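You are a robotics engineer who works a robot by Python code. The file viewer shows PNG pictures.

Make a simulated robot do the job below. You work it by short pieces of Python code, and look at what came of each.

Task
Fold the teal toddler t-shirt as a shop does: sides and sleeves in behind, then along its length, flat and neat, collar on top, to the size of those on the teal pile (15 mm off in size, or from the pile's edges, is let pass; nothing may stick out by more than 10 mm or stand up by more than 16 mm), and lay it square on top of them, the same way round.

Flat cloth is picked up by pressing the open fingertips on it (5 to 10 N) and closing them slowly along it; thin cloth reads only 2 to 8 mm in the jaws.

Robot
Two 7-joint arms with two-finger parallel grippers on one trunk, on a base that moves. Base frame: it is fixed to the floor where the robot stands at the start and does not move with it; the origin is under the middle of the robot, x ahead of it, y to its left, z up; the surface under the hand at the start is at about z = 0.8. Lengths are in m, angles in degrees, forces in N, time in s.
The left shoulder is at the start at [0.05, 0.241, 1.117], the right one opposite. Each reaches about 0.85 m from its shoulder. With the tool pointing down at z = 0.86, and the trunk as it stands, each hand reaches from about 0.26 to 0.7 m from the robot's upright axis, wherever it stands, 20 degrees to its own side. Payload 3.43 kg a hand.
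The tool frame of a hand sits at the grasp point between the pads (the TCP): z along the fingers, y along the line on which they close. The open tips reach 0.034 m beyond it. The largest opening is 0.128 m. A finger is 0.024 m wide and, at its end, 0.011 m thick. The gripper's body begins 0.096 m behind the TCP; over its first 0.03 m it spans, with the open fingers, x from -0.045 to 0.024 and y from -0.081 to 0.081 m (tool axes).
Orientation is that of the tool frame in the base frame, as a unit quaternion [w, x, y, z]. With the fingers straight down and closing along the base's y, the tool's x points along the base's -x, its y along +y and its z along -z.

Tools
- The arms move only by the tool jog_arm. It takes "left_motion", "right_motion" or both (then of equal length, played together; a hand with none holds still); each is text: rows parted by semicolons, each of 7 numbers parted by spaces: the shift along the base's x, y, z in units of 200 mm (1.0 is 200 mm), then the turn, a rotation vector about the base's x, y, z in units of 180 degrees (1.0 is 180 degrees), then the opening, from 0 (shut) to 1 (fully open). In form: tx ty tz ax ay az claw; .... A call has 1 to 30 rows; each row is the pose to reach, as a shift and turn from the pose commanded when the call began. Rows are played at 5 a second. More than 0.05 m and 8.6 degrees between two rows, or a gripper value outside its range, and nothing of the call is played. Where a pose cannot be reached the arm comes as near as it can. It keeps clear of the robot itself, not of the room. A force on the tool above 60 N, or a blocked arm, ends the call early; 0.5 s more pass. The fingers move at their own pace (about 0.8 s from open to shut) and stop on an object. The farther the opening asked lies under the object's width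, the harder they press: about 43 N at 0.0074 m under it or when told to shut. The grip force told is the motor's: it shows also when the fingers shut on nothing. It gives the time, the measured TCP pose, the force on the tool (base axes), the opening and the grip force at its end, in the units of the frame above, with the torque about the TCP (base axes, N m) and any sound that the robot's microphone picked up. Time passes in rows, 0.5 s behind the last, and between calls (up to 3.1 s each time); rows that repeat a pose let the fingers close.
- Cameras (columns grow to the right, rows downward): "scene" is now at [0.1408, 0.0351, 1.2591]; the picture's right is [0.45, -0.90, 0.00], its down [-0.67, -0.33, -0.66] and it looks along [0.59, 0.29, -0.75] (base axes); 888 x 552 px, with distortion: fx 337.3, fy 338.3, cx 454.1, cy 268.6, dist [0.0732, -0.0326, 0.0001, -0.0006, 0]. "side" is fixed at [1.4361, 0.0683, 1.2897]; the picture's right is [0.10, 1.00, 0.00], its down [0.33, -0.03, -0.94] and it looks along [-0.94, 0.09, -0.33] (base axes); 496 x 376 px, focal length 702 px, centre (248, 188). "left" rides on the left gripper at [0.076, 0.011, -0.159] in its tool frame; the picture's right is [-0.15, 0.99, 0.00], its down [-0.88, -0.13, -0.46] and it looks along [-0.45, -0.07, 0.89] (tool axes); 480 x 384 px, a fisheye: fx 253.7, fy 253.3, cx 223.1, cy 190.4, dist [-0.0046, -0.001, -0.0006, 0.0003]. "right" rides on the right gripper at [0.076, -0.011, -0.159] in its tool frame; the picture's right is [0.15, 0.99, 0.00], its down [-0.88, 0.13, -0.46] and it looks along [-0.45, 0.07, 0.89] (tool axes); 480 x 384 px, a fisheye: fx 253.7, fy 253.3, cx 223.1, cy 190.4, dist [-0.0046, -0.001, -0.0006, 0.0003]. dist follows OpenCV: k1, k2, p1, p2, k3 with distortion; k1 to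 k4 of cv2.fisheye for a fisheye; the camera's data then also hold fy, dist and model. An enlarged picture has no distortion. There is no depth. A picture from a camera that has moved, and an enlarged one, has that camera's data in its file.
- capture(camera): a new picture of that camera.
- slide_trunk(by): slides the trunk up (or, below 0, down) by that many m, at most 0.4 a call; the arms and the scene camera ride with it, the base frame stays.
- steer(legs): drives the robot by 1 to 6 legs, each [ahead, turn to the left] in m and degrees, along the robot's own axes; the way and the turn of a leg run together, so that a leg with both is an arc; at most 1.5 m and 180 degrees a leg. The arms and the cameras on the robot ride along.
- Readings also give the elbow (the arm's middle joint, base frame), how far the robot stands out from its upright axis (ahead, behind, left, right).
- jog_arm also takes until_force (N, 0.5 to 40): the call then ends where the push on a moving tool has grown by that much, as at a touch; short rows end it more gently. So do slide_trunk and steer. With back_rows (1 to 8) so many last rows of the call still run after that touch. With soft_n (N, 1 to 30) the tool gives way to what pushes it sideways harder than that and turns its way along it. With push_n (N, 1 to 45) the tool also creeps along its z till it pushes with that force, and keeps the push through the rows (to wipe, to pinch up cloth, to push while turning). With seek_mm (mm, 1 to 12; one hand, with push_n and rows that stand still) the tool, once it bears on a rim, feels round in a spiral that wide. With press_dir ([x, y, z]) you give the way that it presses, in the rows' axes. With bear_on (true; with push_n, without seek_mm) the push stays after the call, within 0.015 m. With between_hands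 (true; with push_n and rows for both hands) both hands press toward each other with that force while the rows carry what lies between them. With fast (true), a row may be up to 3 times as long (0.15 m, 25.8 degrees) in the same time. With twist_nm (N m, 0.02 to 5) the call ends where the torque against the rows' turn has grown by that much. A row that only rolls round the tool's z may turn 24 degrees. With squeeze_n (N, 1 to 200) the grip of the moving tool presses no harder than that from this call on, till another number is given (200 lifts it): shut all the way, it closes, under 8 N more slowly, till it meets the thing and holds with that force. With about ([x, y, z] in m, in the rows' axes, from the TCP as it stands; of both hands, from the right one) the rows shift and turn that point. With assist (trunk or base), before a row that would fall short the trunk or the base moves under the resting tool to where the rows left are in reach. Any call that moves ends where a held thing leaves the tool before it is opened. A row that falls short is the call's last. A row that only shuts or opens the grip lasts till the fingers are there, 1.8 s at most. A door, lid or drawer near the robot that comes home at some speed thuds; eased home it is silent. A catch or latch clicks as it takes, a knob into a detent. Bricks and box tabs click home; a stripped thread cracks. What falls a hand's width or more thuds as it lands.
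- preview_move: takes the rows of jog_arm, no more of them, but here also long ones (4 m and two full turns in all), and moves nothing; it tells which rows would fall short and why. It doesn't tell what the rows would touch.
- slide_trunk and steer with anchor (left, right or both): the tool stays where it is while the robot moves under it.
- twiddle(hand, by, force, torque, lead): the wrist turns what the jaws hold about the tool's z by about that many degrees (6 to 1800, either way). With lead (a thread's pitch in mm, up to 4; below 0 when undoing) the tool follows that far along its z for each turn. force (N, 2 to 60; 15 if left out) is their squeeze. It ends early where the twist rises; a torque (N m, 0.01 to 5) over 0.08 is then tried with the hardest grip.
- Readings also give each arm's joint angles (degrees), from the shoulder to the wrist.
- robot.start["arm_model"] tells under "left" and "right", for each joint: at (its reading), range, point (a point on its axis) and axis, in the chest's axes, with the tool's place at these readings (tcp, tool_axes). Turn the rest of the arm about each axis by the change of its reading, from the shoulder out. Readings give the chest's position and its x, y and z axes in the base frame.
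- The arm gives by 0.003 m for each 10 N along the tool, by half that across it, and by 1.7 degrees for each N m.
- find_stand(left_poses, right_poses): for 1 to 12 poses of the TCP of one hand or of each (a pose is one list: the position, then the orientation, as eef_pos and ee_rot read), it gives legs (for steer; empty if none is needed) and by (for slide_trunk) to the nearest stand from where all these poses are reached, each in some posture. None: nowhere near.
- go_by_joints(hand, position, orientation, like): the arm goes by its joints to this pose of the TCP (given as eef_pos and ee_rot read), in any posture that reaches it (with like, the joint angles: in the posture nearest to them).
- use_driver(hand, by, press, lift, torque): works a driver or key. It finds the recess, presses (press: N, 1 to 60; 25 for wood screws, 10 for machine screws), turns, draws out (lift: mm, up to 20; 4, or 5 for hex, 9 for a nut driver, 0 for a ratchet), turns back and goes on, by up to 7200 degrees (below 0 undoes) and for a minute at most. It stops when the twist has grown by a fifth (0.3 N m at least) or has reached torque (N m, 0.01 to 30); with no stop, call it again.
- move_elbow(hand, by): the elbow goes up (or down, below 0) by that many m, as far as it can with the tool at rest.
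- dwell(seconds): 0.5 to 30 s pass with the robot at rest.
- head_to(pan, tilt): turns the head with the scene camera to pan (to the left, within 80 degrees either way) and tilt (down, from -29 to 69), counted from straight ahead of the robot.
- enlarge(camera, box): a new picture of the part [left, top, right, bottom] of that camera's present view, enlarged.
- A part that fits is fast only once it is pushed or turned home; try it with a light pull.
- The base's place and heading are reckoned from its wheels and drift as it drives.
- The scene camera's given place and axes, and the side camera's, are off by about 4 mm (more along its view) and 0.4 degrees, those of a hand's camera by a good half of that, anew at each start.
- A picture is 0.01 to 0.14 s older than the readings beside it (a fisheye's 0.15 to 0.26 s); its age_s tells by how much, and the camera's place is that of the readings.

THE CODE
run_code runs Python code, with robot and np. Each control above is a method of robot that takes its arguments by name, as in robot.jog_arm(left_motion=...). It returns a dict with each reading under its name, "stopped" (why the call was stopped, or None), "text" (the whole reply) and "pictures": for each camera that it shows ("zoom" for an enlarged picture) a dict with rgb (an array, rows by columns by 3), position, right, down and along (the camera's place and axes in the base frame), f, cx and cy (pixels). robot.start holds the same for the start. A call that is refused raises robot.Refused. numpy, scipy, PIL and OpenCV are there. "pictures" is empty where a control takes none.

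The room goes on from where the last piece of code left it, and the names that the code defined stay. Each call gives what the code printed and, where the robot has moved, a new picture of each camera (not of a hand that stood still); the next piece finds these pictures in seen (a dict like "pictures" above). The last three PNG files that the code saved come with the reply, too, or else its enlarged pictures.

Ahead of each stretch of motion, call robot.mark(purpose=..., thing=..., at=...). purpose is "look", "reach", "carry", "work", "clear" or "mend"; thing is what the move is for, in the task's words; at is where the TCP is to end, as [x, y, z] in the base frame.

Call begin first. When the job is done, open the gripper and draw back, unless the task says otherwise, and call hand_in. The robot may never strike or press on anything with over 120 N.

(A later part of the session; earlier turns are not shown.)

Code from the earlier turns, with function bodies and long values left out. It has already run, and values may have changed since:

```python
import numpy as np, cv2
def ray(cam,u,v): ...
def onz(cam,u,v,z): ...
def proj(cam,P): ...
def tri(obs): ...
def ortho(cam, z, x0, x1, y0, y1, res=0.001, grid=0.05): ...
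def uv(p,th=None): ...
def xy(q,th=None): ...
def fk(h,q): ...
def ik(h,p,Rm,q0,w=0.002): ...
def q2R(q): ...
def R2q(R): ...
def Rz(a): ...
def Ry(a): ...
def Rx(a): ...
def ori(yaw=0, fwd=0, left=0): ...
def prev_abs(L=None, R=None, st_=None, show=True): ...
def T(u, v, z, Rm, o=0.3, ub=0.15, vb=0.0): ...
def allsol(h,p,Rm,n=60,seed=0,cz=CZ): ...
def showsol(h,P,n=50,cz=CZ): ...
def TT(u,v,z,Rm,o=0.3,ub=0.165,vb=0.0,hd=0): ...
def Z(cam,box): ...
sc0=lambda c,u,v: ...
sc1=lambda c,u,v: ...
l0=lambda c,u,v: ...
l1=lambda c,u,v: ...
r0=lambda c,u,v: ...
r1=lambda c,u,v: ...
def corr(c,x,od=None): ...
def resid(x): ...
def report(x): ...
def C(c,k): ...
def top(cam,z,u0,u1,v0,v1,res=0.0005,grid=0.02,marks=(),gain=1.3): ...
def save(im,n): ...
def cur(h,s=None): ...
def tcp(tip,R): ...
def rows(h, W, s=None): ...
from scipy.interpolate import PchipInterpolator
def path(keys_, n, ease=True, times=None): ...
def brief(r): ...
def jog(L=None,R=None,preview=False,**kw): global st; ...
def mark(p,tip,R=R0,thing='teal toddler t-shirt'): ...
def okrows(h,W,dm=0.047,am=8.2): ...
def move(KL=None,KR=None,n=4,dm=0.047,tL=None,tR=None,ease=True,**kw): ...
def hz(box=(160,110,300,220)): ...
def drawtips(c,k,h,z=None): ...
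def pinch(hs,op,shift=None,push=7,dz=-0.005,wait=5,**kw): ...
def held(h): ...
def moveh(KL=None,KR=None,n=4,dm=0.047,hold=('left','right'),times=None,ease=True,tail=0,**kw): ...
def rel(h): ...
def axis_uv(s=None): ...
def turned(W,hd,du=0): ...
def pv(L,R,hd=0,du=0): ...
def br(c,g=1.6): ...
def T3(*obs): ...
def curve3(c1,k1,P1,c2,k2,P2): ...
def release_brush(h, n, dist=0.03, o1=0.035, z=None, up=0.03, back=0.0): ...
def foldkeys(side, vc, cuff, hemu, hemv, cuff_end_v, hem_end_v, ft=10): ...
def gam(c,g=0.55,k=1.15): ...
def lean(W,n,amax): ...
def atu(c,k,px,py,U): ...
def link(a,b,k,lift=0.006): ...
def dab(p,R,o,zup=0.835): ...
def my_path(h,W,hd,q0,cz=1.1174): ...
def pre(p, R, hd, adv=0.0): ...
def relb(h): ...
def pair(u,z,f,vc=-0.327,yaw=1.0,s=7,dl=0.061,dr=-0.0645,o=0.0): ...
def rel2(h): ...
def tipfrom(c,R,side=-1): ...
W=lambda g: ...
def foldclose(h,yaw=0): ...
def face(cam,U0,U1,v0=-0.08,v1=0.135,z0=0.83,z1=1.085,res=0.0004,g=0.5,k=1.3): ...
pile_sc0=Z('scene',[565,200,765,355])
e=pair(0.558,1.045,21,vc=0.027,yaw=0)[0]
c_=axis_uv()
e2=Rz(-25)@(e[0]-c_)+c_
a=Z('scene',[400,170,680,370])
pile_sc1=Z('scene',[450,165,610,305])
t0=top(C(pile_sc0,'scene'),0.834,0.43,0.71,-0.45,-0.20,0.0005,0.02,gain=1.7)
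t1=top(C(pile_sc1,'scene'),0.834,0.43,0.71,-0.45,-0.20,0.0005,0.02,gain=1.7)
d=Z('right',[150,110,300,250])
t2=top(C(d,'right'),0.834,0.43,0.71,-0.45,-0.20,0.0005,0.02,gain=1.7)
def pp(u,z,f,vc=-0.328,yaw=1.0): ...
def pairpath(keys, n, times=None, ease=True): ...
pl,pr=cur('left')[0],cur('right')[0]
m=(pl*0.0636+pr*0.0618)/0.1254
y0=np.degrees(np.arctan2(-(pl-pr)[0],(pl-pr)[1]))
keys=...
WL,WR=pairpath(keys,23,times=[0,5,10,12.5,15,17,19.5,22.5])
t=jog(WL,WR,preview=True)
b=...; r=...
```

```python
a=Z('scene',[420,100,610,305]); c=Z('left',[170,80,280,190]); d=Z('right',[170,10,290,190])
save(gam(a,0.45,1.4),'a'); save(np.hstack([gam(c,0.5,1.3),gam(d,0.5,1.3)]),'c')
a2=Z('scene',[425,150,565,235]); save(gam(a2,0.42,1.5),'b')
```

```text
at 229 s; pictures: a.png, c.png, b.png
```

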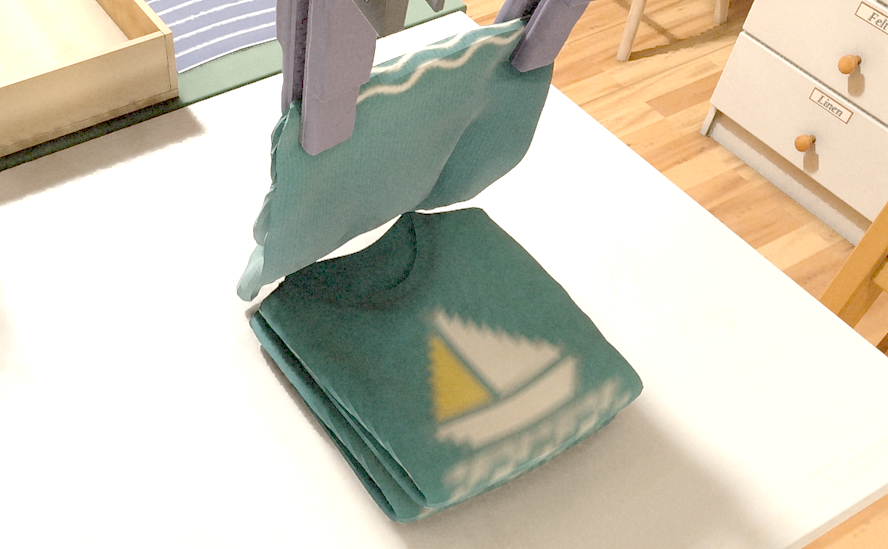

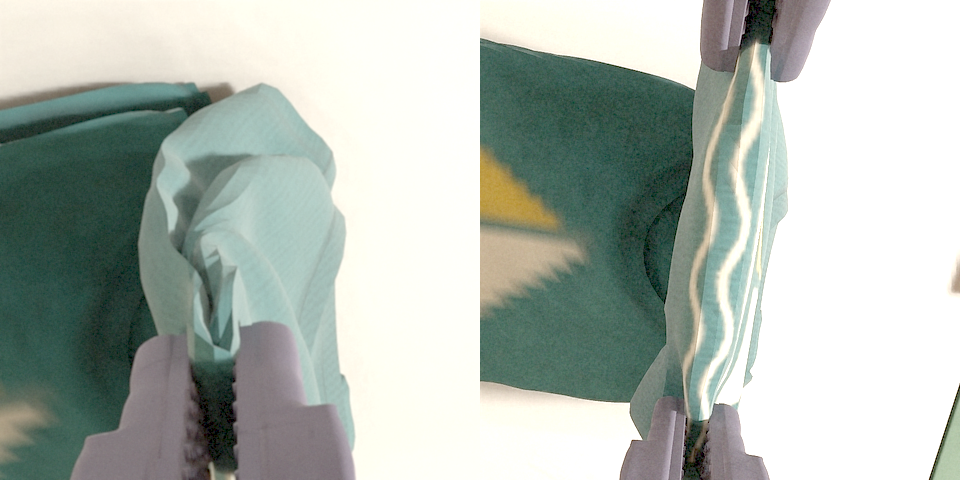

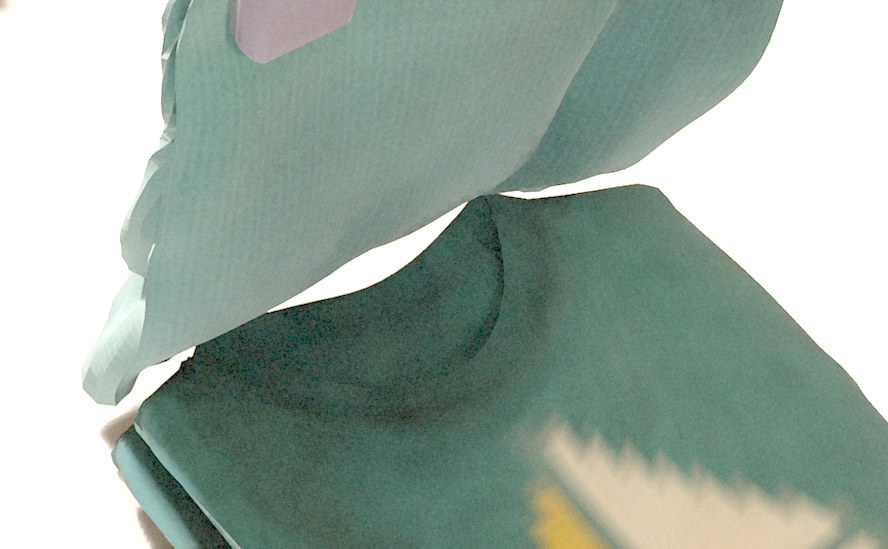

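```python
keys=[(0.6195,0.970,14,-0.3285,1),(0.575,0.942,9,-0.328,1),(0.533,0.904,5,-0.328,1),(0.510,0.876,4,-0.328,1),(0.500,0.862,4,-0.328,1)]
WL,WR=pairpath(keys,11)
print(okrows('left',WL),okrows('right',WR)); t=jog(WL,WR,preview=True)
if 'every row' in t['text']:
    r=jog(WL,WR)
    a=Z('scene',[425,150,610,310]); b=Z('side',[0,250,165,376]); c=Z('left',[170,50,430,250]); d=Z('right',[180,0,420,220])
    save(gam(a,0.5,1.3),'a'); save(gam(b,0.6,1.15),'b'); save(np.hstack([gam(c,0.55,1.2),gam(d,0.55,1.2)]),'c')
```

```text
True True
preview: every row is in reach
t 231.6 stopped: None
  left tip [ 0.4992 -0.2667  0.8621] z [ 0.07 -0.12 -0.99] open 0.0072 grip 28.0 F [ 0.1 -1.   0.3] [ 89  -1 -87  89  83 -88  26]
  right tip [ 0.5018 -0.3915  0.8626] z [ 0.07  0.13 -0.99] open 0.0072 grip 31.0 F [-0.9  1.   0.8] [ 105   52 -107  103  -77   76  -68]
   left joints allow a turn about the tool's z of: [190.0, -150.0]
   right joints allow a turn about the tool's z of: [250.0, -100.0]
   robot x, y, heading: [0.1637, 0.0623, -5.1]
   chest position: [0.1628, 0.0623, 1.1171]
at 232 s; pictures: scene, right, left, side, a.png, b.png, c.png
```

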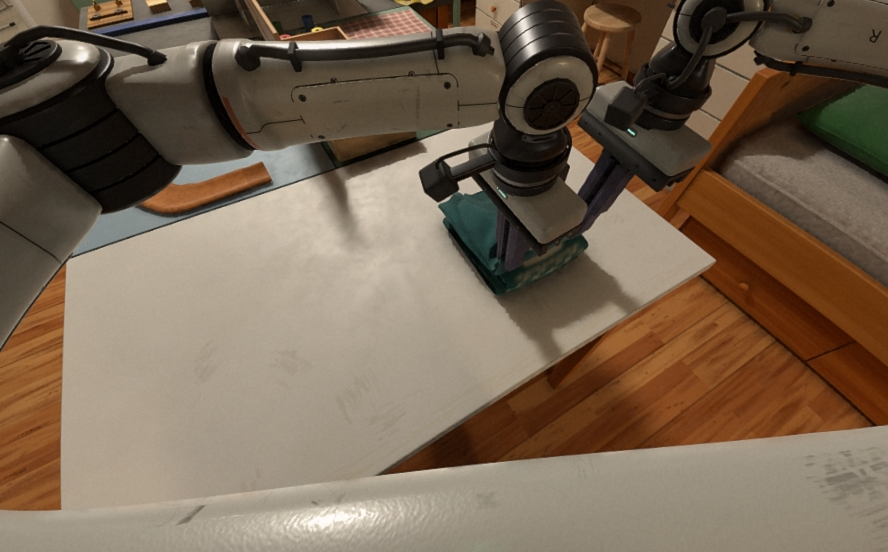

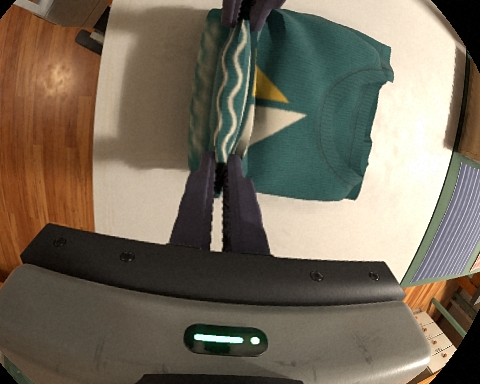

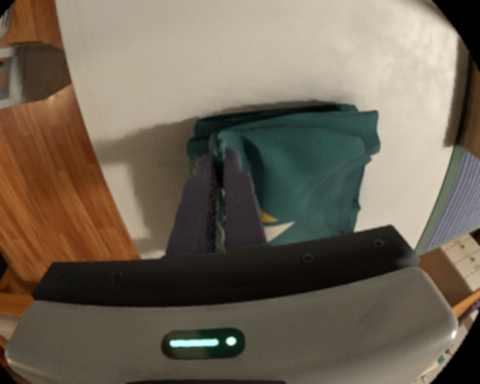

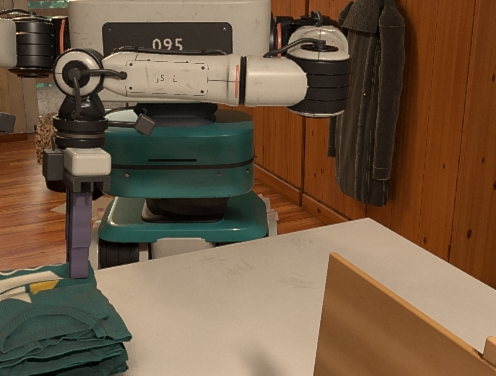

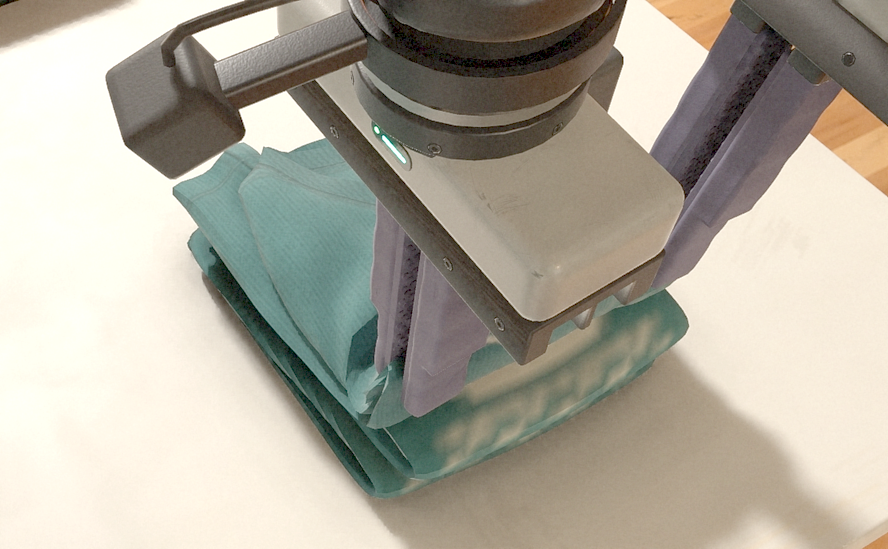

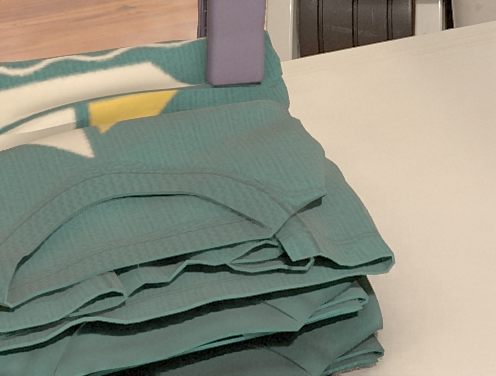

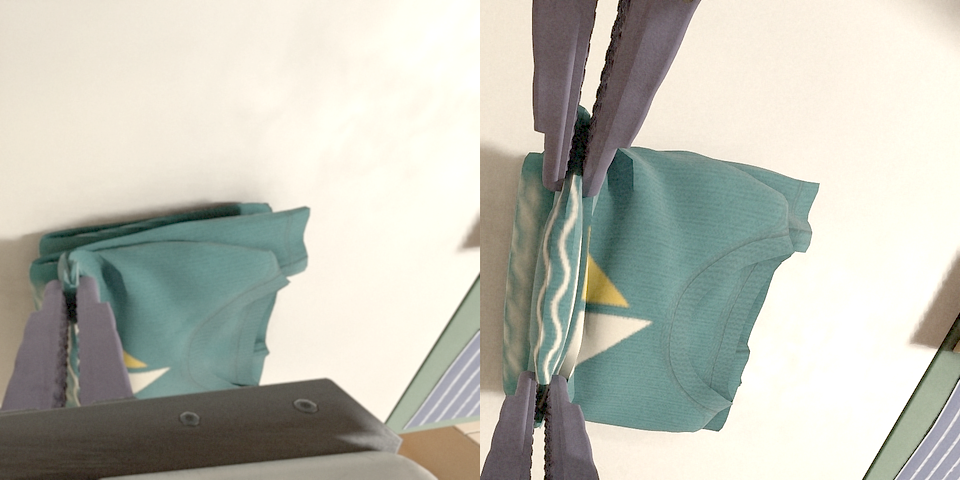

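```python
c=Z('left',[175,85,395,255]); d=Z('right',[180,0,410,215])
t1=top(C(c,'left'),0.852,0.43,0.71,-0.45,-0.20,0.0005,0.02,gain=1.7); t2=top(C(d,'right'),0.852,0.43,0.71,-0.45,-0.20,0.0005,0.02,gain=1.7)
t0=top(C(pile_sc0,'scene'),0.834,0.43,0.71,-0.45,-0.20,0.0005,0.02,gain=1.7)
save(np.hstack([t0,t1,t2]),'a')
save(np.hstack([gam(c,0.55,1.2),gam(d,0.55,1.2)]),'c')
```

```text
at 236 s; pictures: a.png, c.png
```

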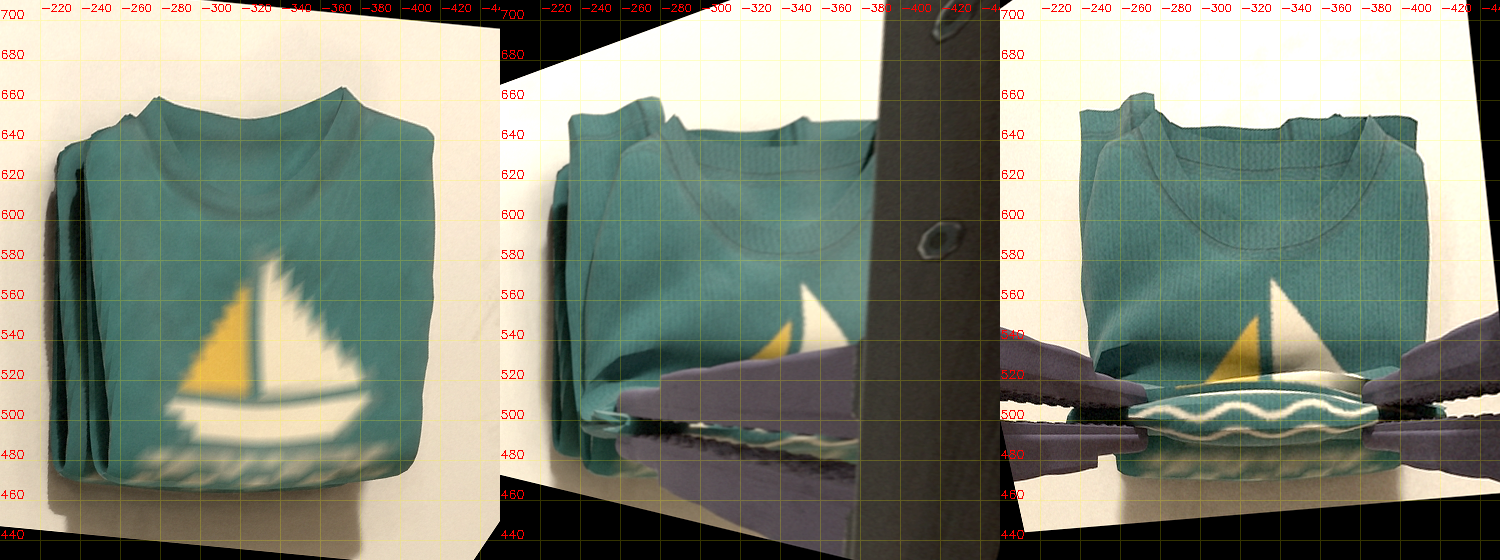

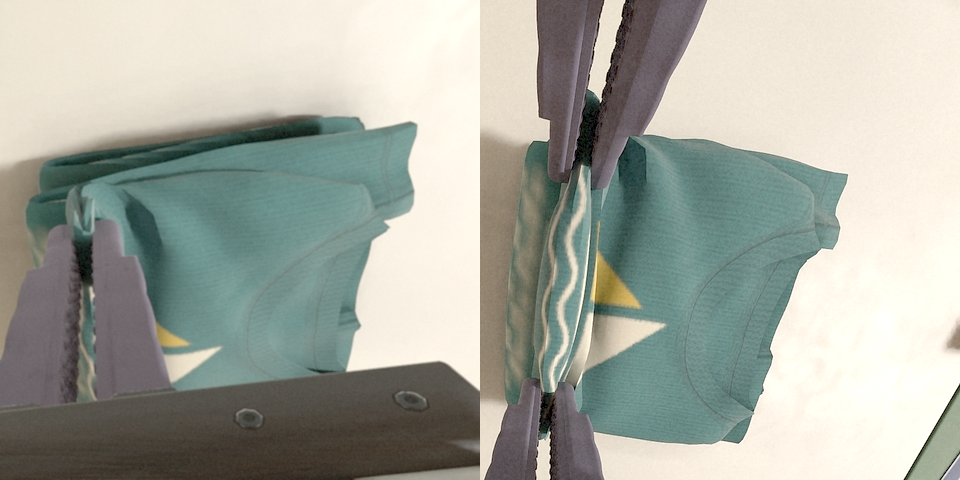

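```python
print('colL',T3((c,'left',389,227),(d,'right',338,251)),T3((c,'left',389,227),(d,'right',338,251),(b,'side',279,237)))
print('hemL',T3((c,'left',416,123),(d,'right',367,174)),T3((c,'left',416,123),(d,'right',367,174),(b,'side',393,260),(a,'scene',173,190)))
print('flapL',T3((c,'left',413,205),(d,'right',358,245)))
print('mast',T3((c,'left',220,346),(d,'right',186,323),(b,'side',95,157)))
print('yel',T3((c,'left',186,343),(d,'right',162,307),(b,'side',103,133)))
print('colR',T3((d,'right',274,414),(b,'side',8,305)))
print('shL',T3((c,'left',366,184),(d,'right',333,198),(b,'side',325,195)))
print('hump',T3((c,'left',118,186),(d,'right',153,137),(b,'side',288,108)))
```

```text
colL (array([ 0.6466, -0.2818,  0.8605]), [0.0005, 0.0005]) (array([ 0.6459, -0.281 ,  0.8615]), [0.0007, 0.0011, 0.0012])
hemL (array([ 0.6575, -0.2373,  0.8466]), [0.0009, 0.0009]) (array([ 0.6569, -0.2379,  0.8466]), [0.0008, 0.0014, 0.0003, 0.0013])
flapL (array([ 0.6615, -0.2752,  0.855 ]), [0.0013, 0.0013])
mast (array([ 0.5624, -0.3352,  0.8687]), [0.0009, 0.0009, 0.0005])
yel (array([ 0.5446, -0.3288,  0.8697]), [0.0019, 0.0018, 0.0006])
colR (array([ 0.6469, -0.3826,  0.8598]), [0.0008, 0.0008])
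shL (array([ 0.6281, -0.2571,  0.8641]), [0.002, 0.0024, 0.0014])
hump (array([ 0.5216, -0.2456,  0.8516]), [0.0052, 0.0053, 0.0009])
at 236 s; pictures: none, as the robot has not moved
```

```python
def rel3(h,end):
    p,R,o=cur(h); d=Rz(1)
    W=[(p+d@[-0.004,0,-0.003],R,0.018),(p+d@[-0.011,0,-0.004],R,0.03),(p+d@[-0.018,0,-0.003],R,0.04),(p+d@[-0.026,0,0.002],R,0.042),(p+d@[-0.033,0,0.014],R,0.042),(p+d@[-0.033,0,0.034],R,0.042)]
    W+=path([W[-1],(p+d@[-0.005,0,0.056],R,0.04),(end[0]+[-0.04,0,0.008],end[1],0.034),end],7,False)
    return W+[W[-1]]
eL,eR=pair(0.610,0.912,0,vc=-0.331,yaw=0,dl=0.0625,dr=-0.0625,o=0.032)
WL,WR=rel3('left',eL),rel3('right',eR)
print(okrows('left',WL),okrows('right',WR)); t=jog(WL,WR,preview=True)
if 'every row' in t['text']:
    mark('clear',eL[0],eL[1]); r=jog(WL,WR)
    a=Z('scene',[425,150,610,310]); b=Z('side',[0,250,165,376]); c=Z('left',[40,70,320,270]); d=Z('right',[60,0,320,230])
    save(gam(a,0.5,1.3),'a'); save(gam(b,0.6,1.15),'b'); save(np.hstack([gam(c,0.55,1.2),gam(d,0.55,1.2)]),'c')
```

```text
True True
preview: every row is in reach
t 243.0 stopped: None
  left tip [ 0.61   -0.2679  0.9113] z [-0.01 -0.12 -0.99] open 0.0333 grip 0.1 F [-0.8  0.3 -0.6] [ 92   2 -81  68  89 -92   2]
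  right tip [ 0.6096 -0.3929  0.9116] z [-0.    0.12 -0.99] open 0.0333 grip 0.1 F [-2.  -0.8  0.1] [ 104   28 -104   67  -69   87  -78]
   left joints allow a turn about the tool's z of: [170.0, -170.0]
   right joints allow a turn about the tool's z of: [260.0, -90.0]
   robot x, y, heading: [0.1637, 0.0623, -5.1]
   chest position: [0.163, 0.0623, 1.1175]
at 243 s; pictures: scene, right, left, side, a.png, b.png, c.png
```

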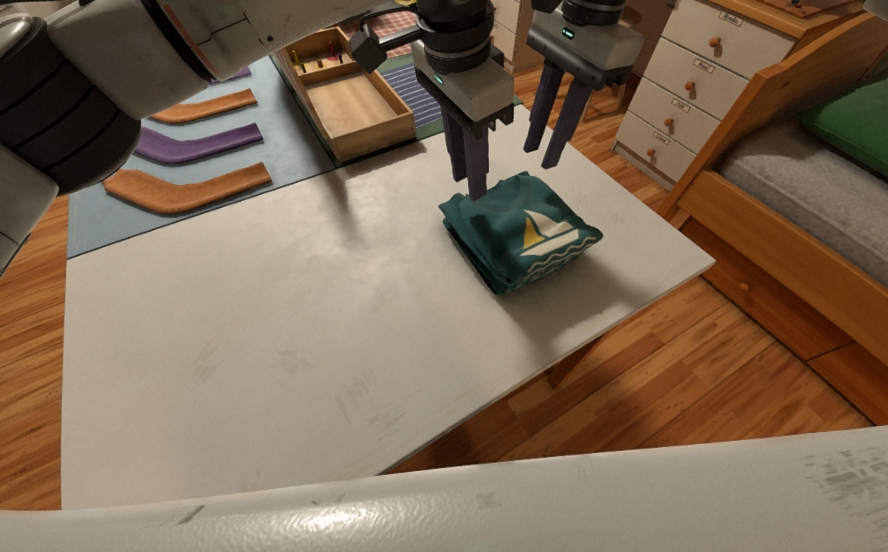

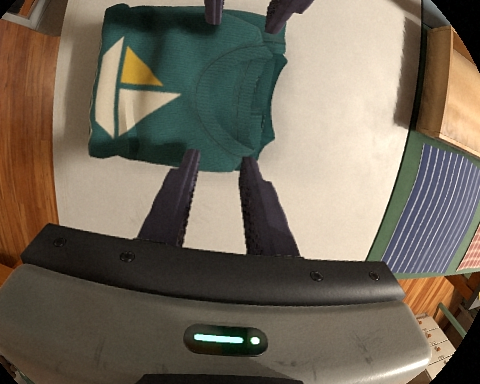

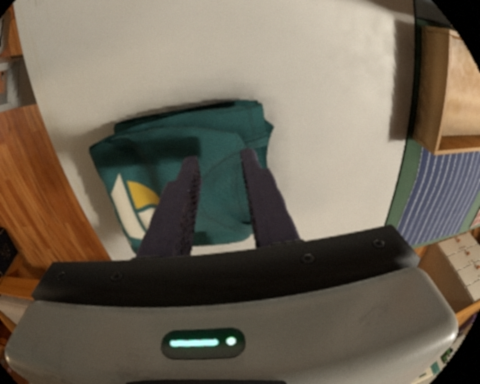

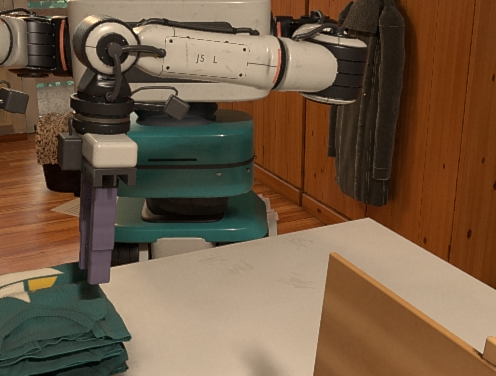

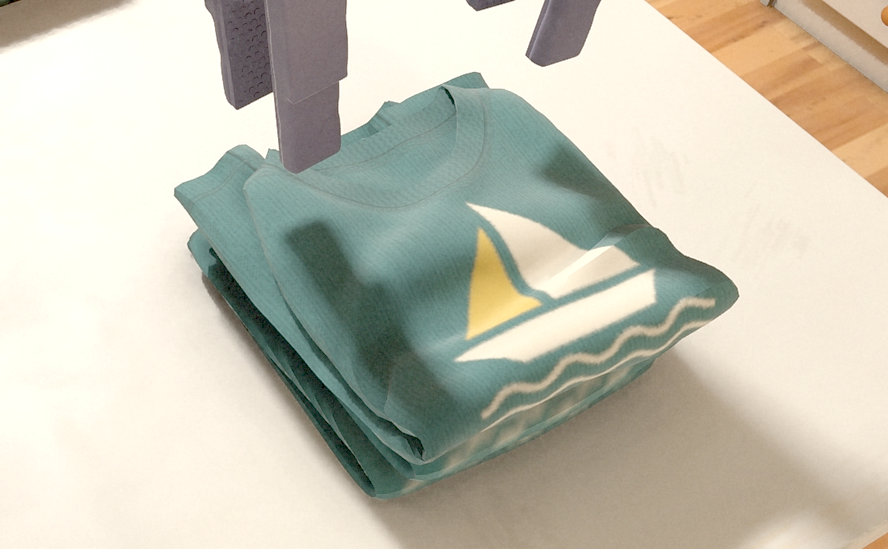

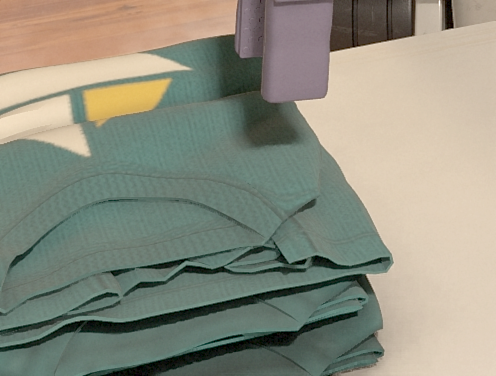

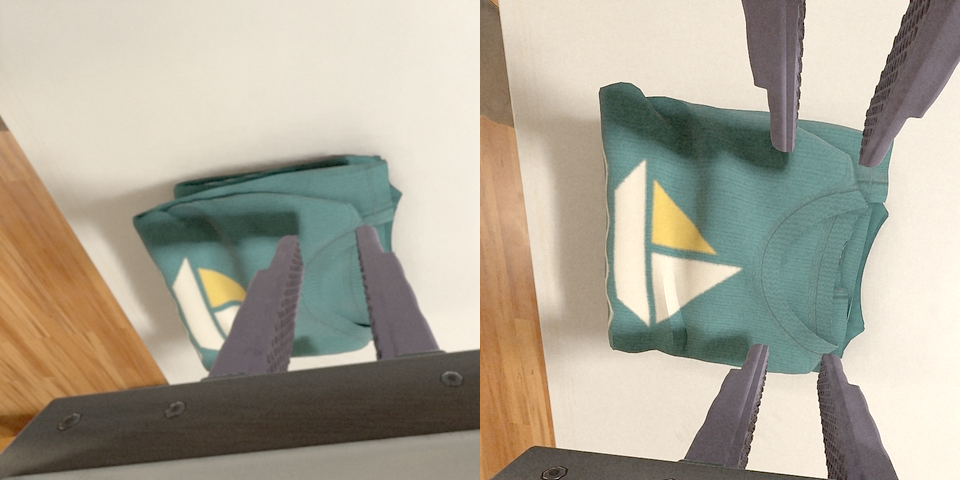

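```python
c=Z('left',[80,85,290,265]); d=Z('right',[80,0,300,185])
t0=top(C(a,'scene'),0.860,0.43,0.71,-0.45,-0.20,0.0005,0.02,gain=1.7)
t1=top(C(c,'left'),0.860,0.43,0.71,-0.45,-0.20,0.0005,0.02,gain=1.7); t2=top(C(d,'right'),0.860,0.43,0.71,-0.45,-0.20,0.0005,0.02,gain=1.7)
save(np.hstack([t0,t1,t2]),'a')
save(np.hstack([gam(c,0.55,1.2),gam(d,0.55,1.2)]),'c')
```

```text
at 243 s; pictures: a.png, c.png
```

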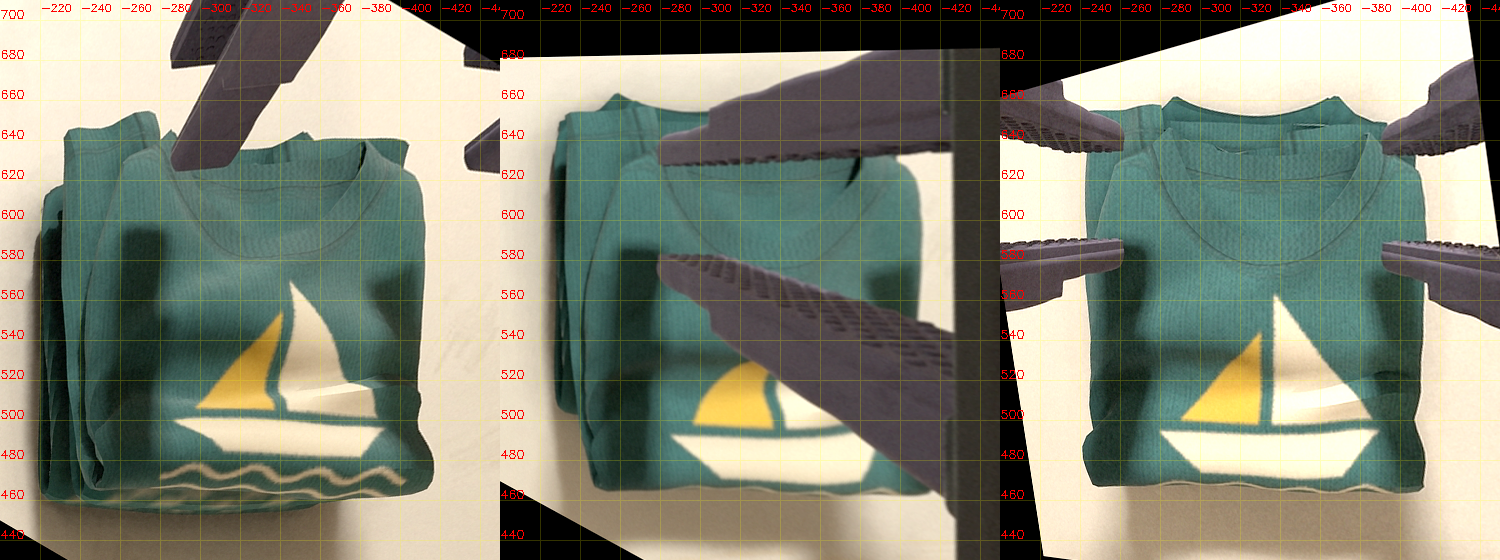

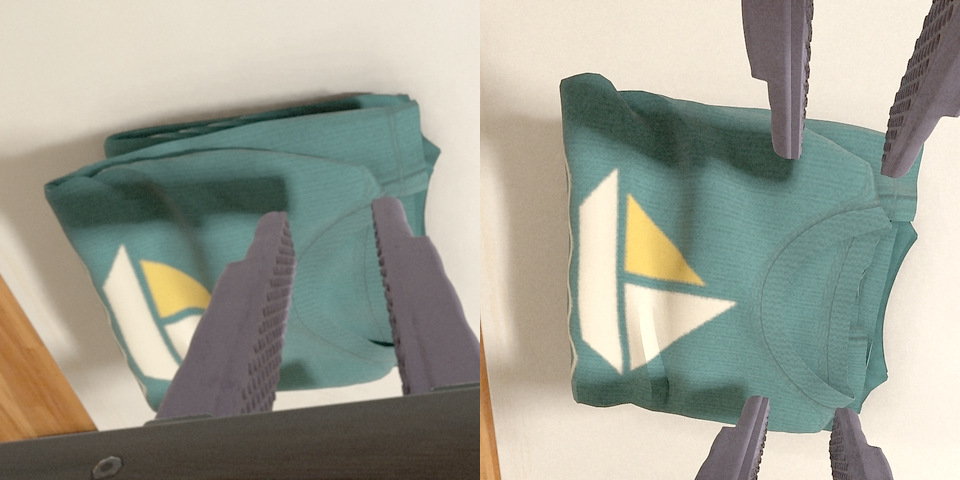

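```python
gL=(np.array([0.603,-0.2655,0.856]),ori(-90,0,-6),0.028); gR=(np.array([0.602,-0.397,0.858]),ori(-90,0,6),0.028)
mark('reach',gL[0],gL[1])
r=moveh([gL],[gR],n=5,hold=())
W=lambda g:[(g[0]+[0,0,-0.005],g[1],0.028)]*5
r=jog(W(gL),W(gR),push_n=5,press_dir=[0,0,-1])
a=Z('scene',[425,150,610,310]); b=Z('side',[0,250,165,376]); c,d=hz((120,70,320,230))
save(gam(a,0.5,1.3),'a'); save(gam(b,0.6,1.15),'b'); save(np.hstack([gam(c,0.55,1.2),gam(d,0.55,1.2)]),'c')
```

```text
rows 5
t 244.5 stopped: None
  left tip [ 0.6029 -0.2663  0.8565] z [ 0.   -0.11 -0.99] open 0.0273 grip 0.2 F [-1.3  0.5  1.8] [ 88   2 -85  71  86 -88   3]
  right tip [ 0.602  -0.3975  0.8578] z [-0.    0.1  -0.99] open 0.0273 grip 0.0 F [-1.6 -1.4  0.8] [ 100   30 -106   71  -72   81  -77]
   left joints allow a turn about the tool's z of: [170.0, -170.0]
   right joints allow a turn about the tool's z of: [260.0, -90.0]
   robot x, y, heading: [0.1637, 0.0623, -5.1]
   chest position: [0.1628, 0.0622, 1.1166]
t 246.0 stopped: None
  left tip [ 0.6029 -0.265   0.8496] z [-0.   -0.1  -0.99] open 0.0273 grip 0.4 F [ 0.7 -0.4  3.3] [ 87   2 -86  71  86 -87   3]
  right tip [ 0.6025 -0.3968  0.8489] z [-0.    0.1  -0.99] open 0.0273 grip 0.2 F [-2.2 -1.9  3.2] [  99   30 -106   71  -72   80  -77]
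   left joints allow a turn about the tool's z of: [170.0, -170.0]
   right joints allow a turn about the tool's z of: [260.0, -90.0]
   robot x, y, heading: [0.1637, 0.0623, -5.1]
   chest position: [0.1624, 0.0624, 1.1167]
at 247 s; pictures: scene, right, left, side, a.png, b.png, c.png
```

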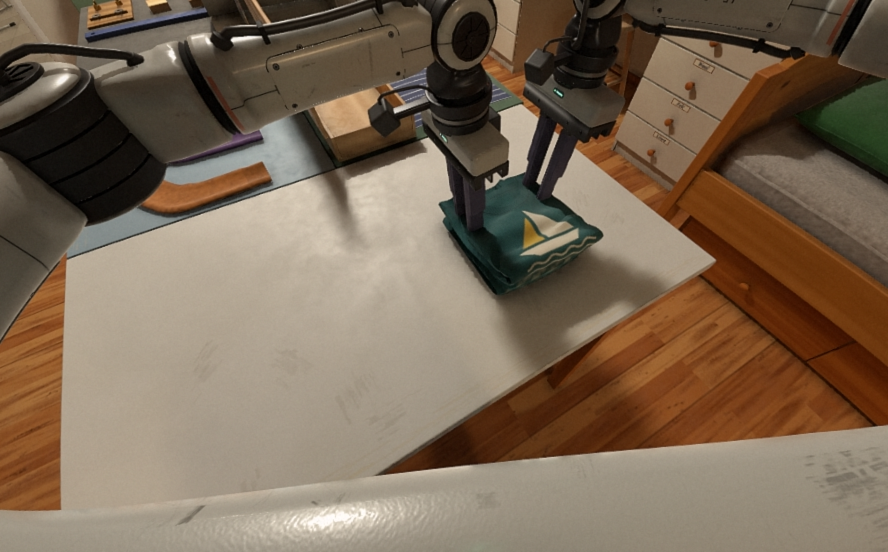

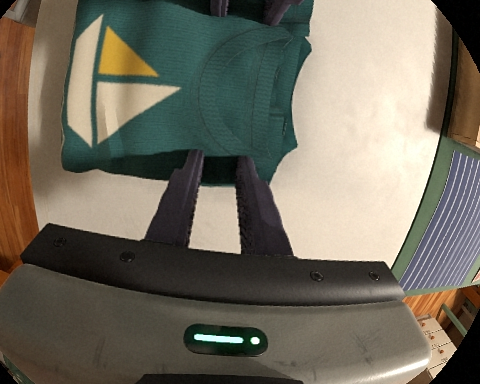

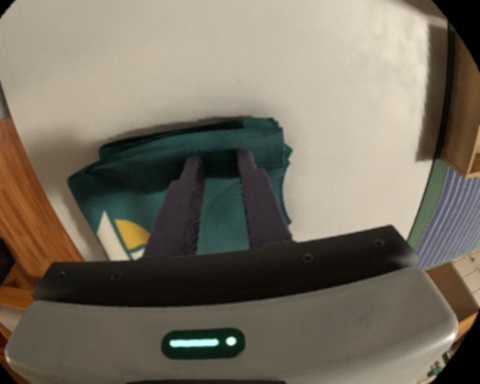

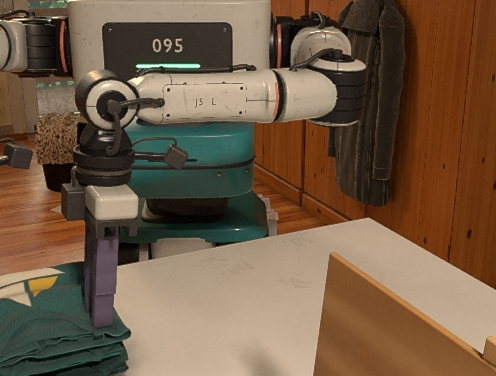

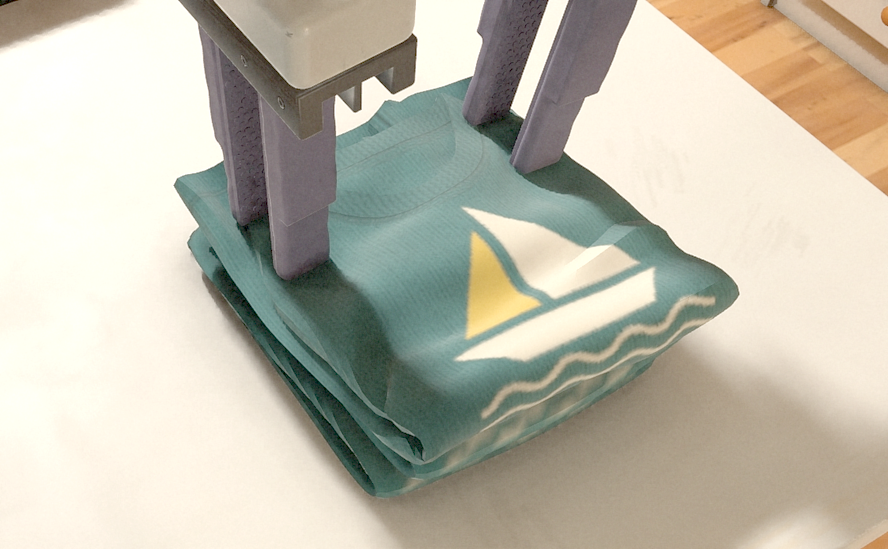

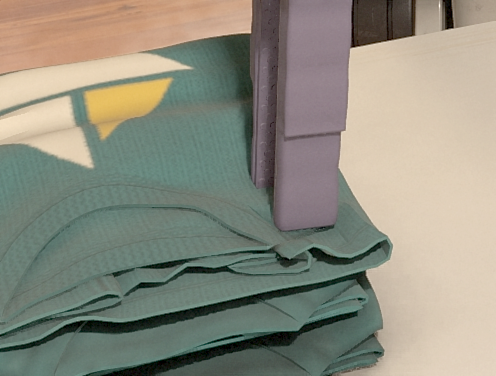

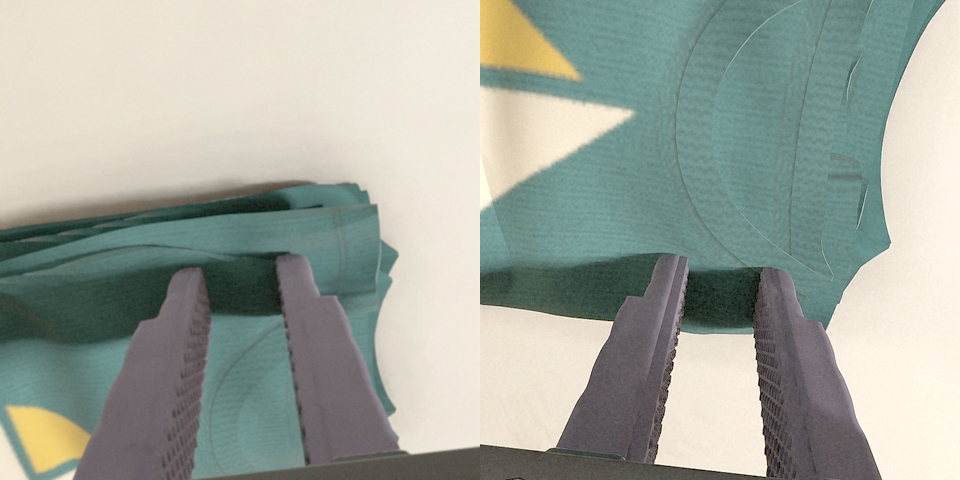

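```python
def inch(h,o0=0.028):
    p,R,o=cur(h)
    return [(p,R,o0)]+[(p+[(o0-max(x,0.006))/2,0,0],R,x) for x in(0.024,0.020,0.016,0.012,0,0)]
WL,WR=inch('left'),inch('right'); mark('work',WL[-1][0],WL[-1][1])
r=jog(WL,WR,push_n=5,press_dir=[0,0,-1])
a=Z('scene',[425,150,610,310]); b=Z('side',[0,250,165,376]); c=Z('left',[130,90,310,220]); d=Z('right',[40,0,310,215])
save(gam(a,0.5,1.3),'a'); save(gam(b,0.6,1.15),'b'); save(np.hstack([gam(c,0.55,1.2),gam(d,0.55,1.2)]),'c')
```

```text
t 249.4 stopped: None
  left tip [ 0.6121 -0.2652  0.8492] z [-0.   -0.1  -0.99] open 0.0030 grip 43.1 F [-2.7 -0.9  3.2] [ 87   2 -85  69  86 -87   1]
  right tip [ 0.6111 -0.397   0.8477] z [-0.   0.1 -1. ] open 0.0030 grip 10.9 F [-3.4 -1.4  5.1] [  99   28 -106   68  -72   81  -78]
   left joints allow a turn about the tool's z of: [170.0, -170.0]
   right joints allow a turn about the tool's z of: [260.0, -90.0]
   robot x, y, heading: [0.1637, 0.0623, -5.1]
   chest position: [0.1619, 0.0623, 1.1167]
at 250 s; pictures: scene, right, left, side, a.png, b.png, c.png
```

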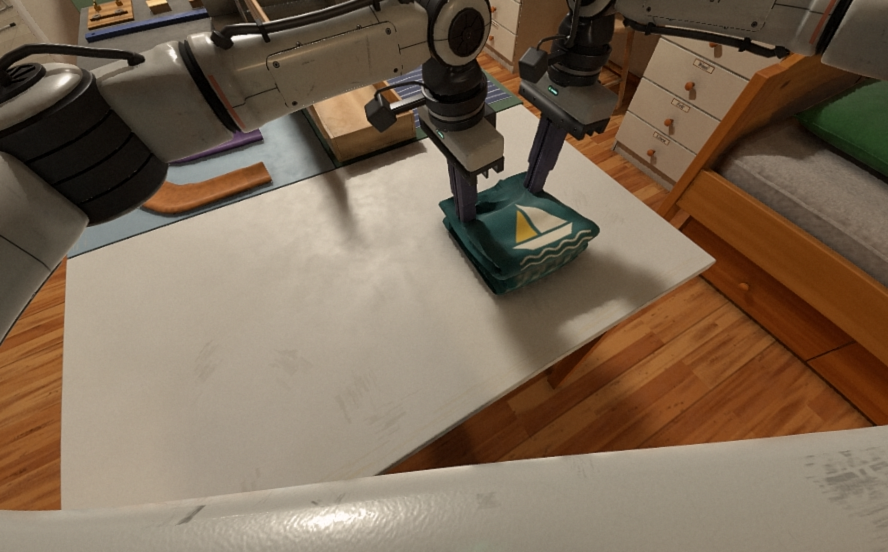

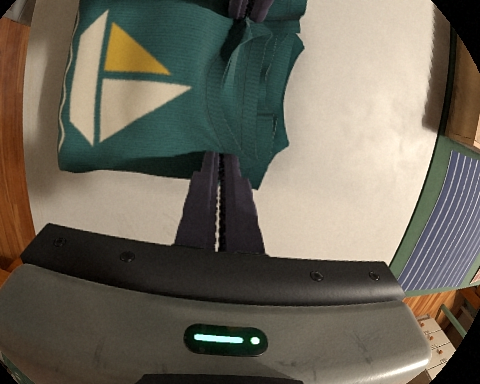

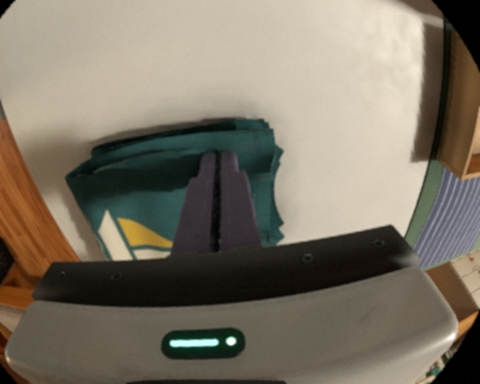

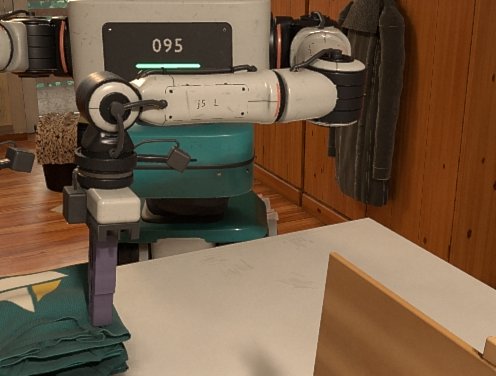

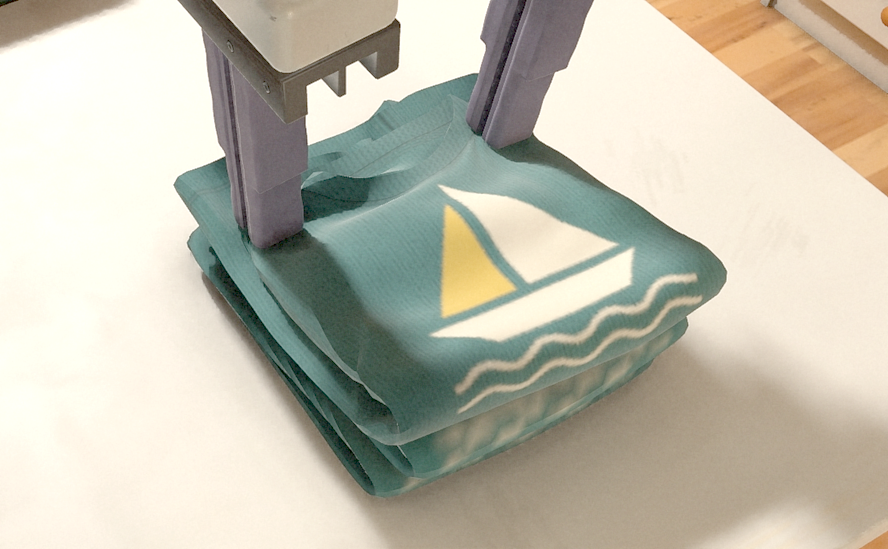

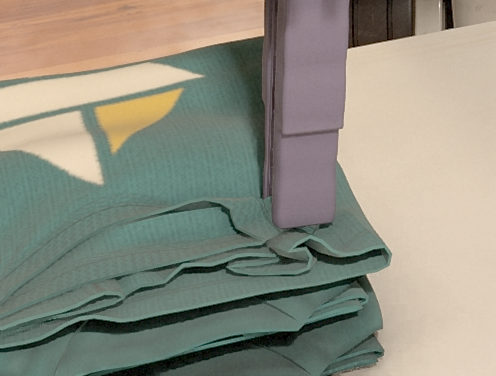

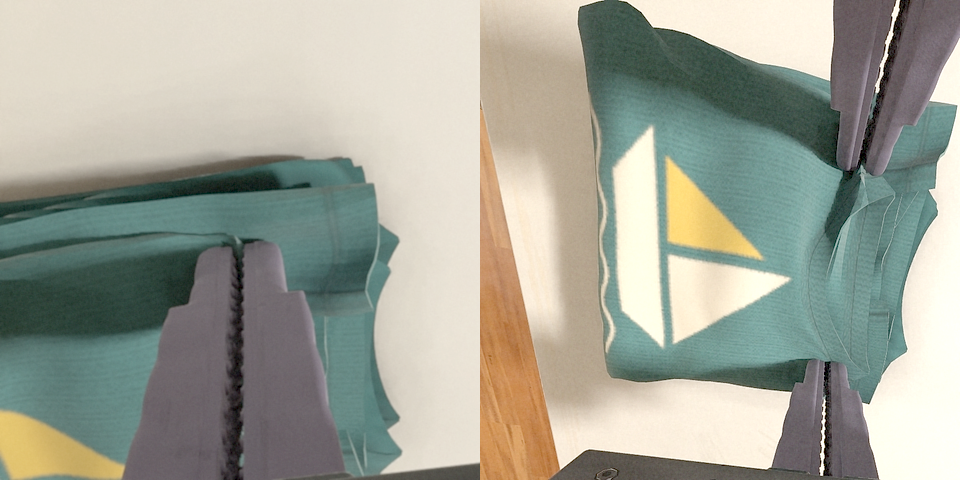

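```python
def up(h,d):
    p,R,o=cur(h); return (p+d,R,0)
eL,eR=up('left',[0.003,0,0.020]),up('right',[0.004,0,0.021]); mark('work',eL[0],eL[1])
r=moveh([eL],[eR],n=3)
a=Z('scene',[425,150,610,310]); b=Z('side',[0,250,165,376]); c=Z('left',[130,90,310,220]); d=Z('right',[50,0,320,215])
save(gam(a,0.5,1.3),'a'); save(gam(b,0.6,1.15),'b'); save(np.hstack([gam(c,0.55,1.2),gam(d,0.55,1.2),top(C(d,'right'),0.860,0.45,0.69,-0.45,-0.20,0.0005,0.02,gain=1.7)[:480]]),'c')
```

```text
rows 3
t 250.6 stopped: None
  left tip [ 0.6172 -0.265   0.8669] z [ 0.   -0.1  -0.99] open 0.0027 grip 42.8 F [-1.3 -1.3 -1.3] [ 89   2 -84  68  86 -89   0]
  right tip [ 0.6169 -0.3969  0.8663] z [-0.    0.1  -0.99] open 0.0027 grip 10.2 F [-1.1 -0.7 -0.3] [ 100   27 -105   66  -72   83  -79]
   left joints allow a turn about the tool's z of: [170.0, -170.0]
   right joints allow a turn about the tool's z of: [260.0, -90.0]
   robot x, y, heading: [0.1637, 0.0623, -5.1]
   chest position: [0.1629, 0.0622, 1.1166]
at 251 s; pictures: scene, right, left, side, a.png, b.png, c.png
```

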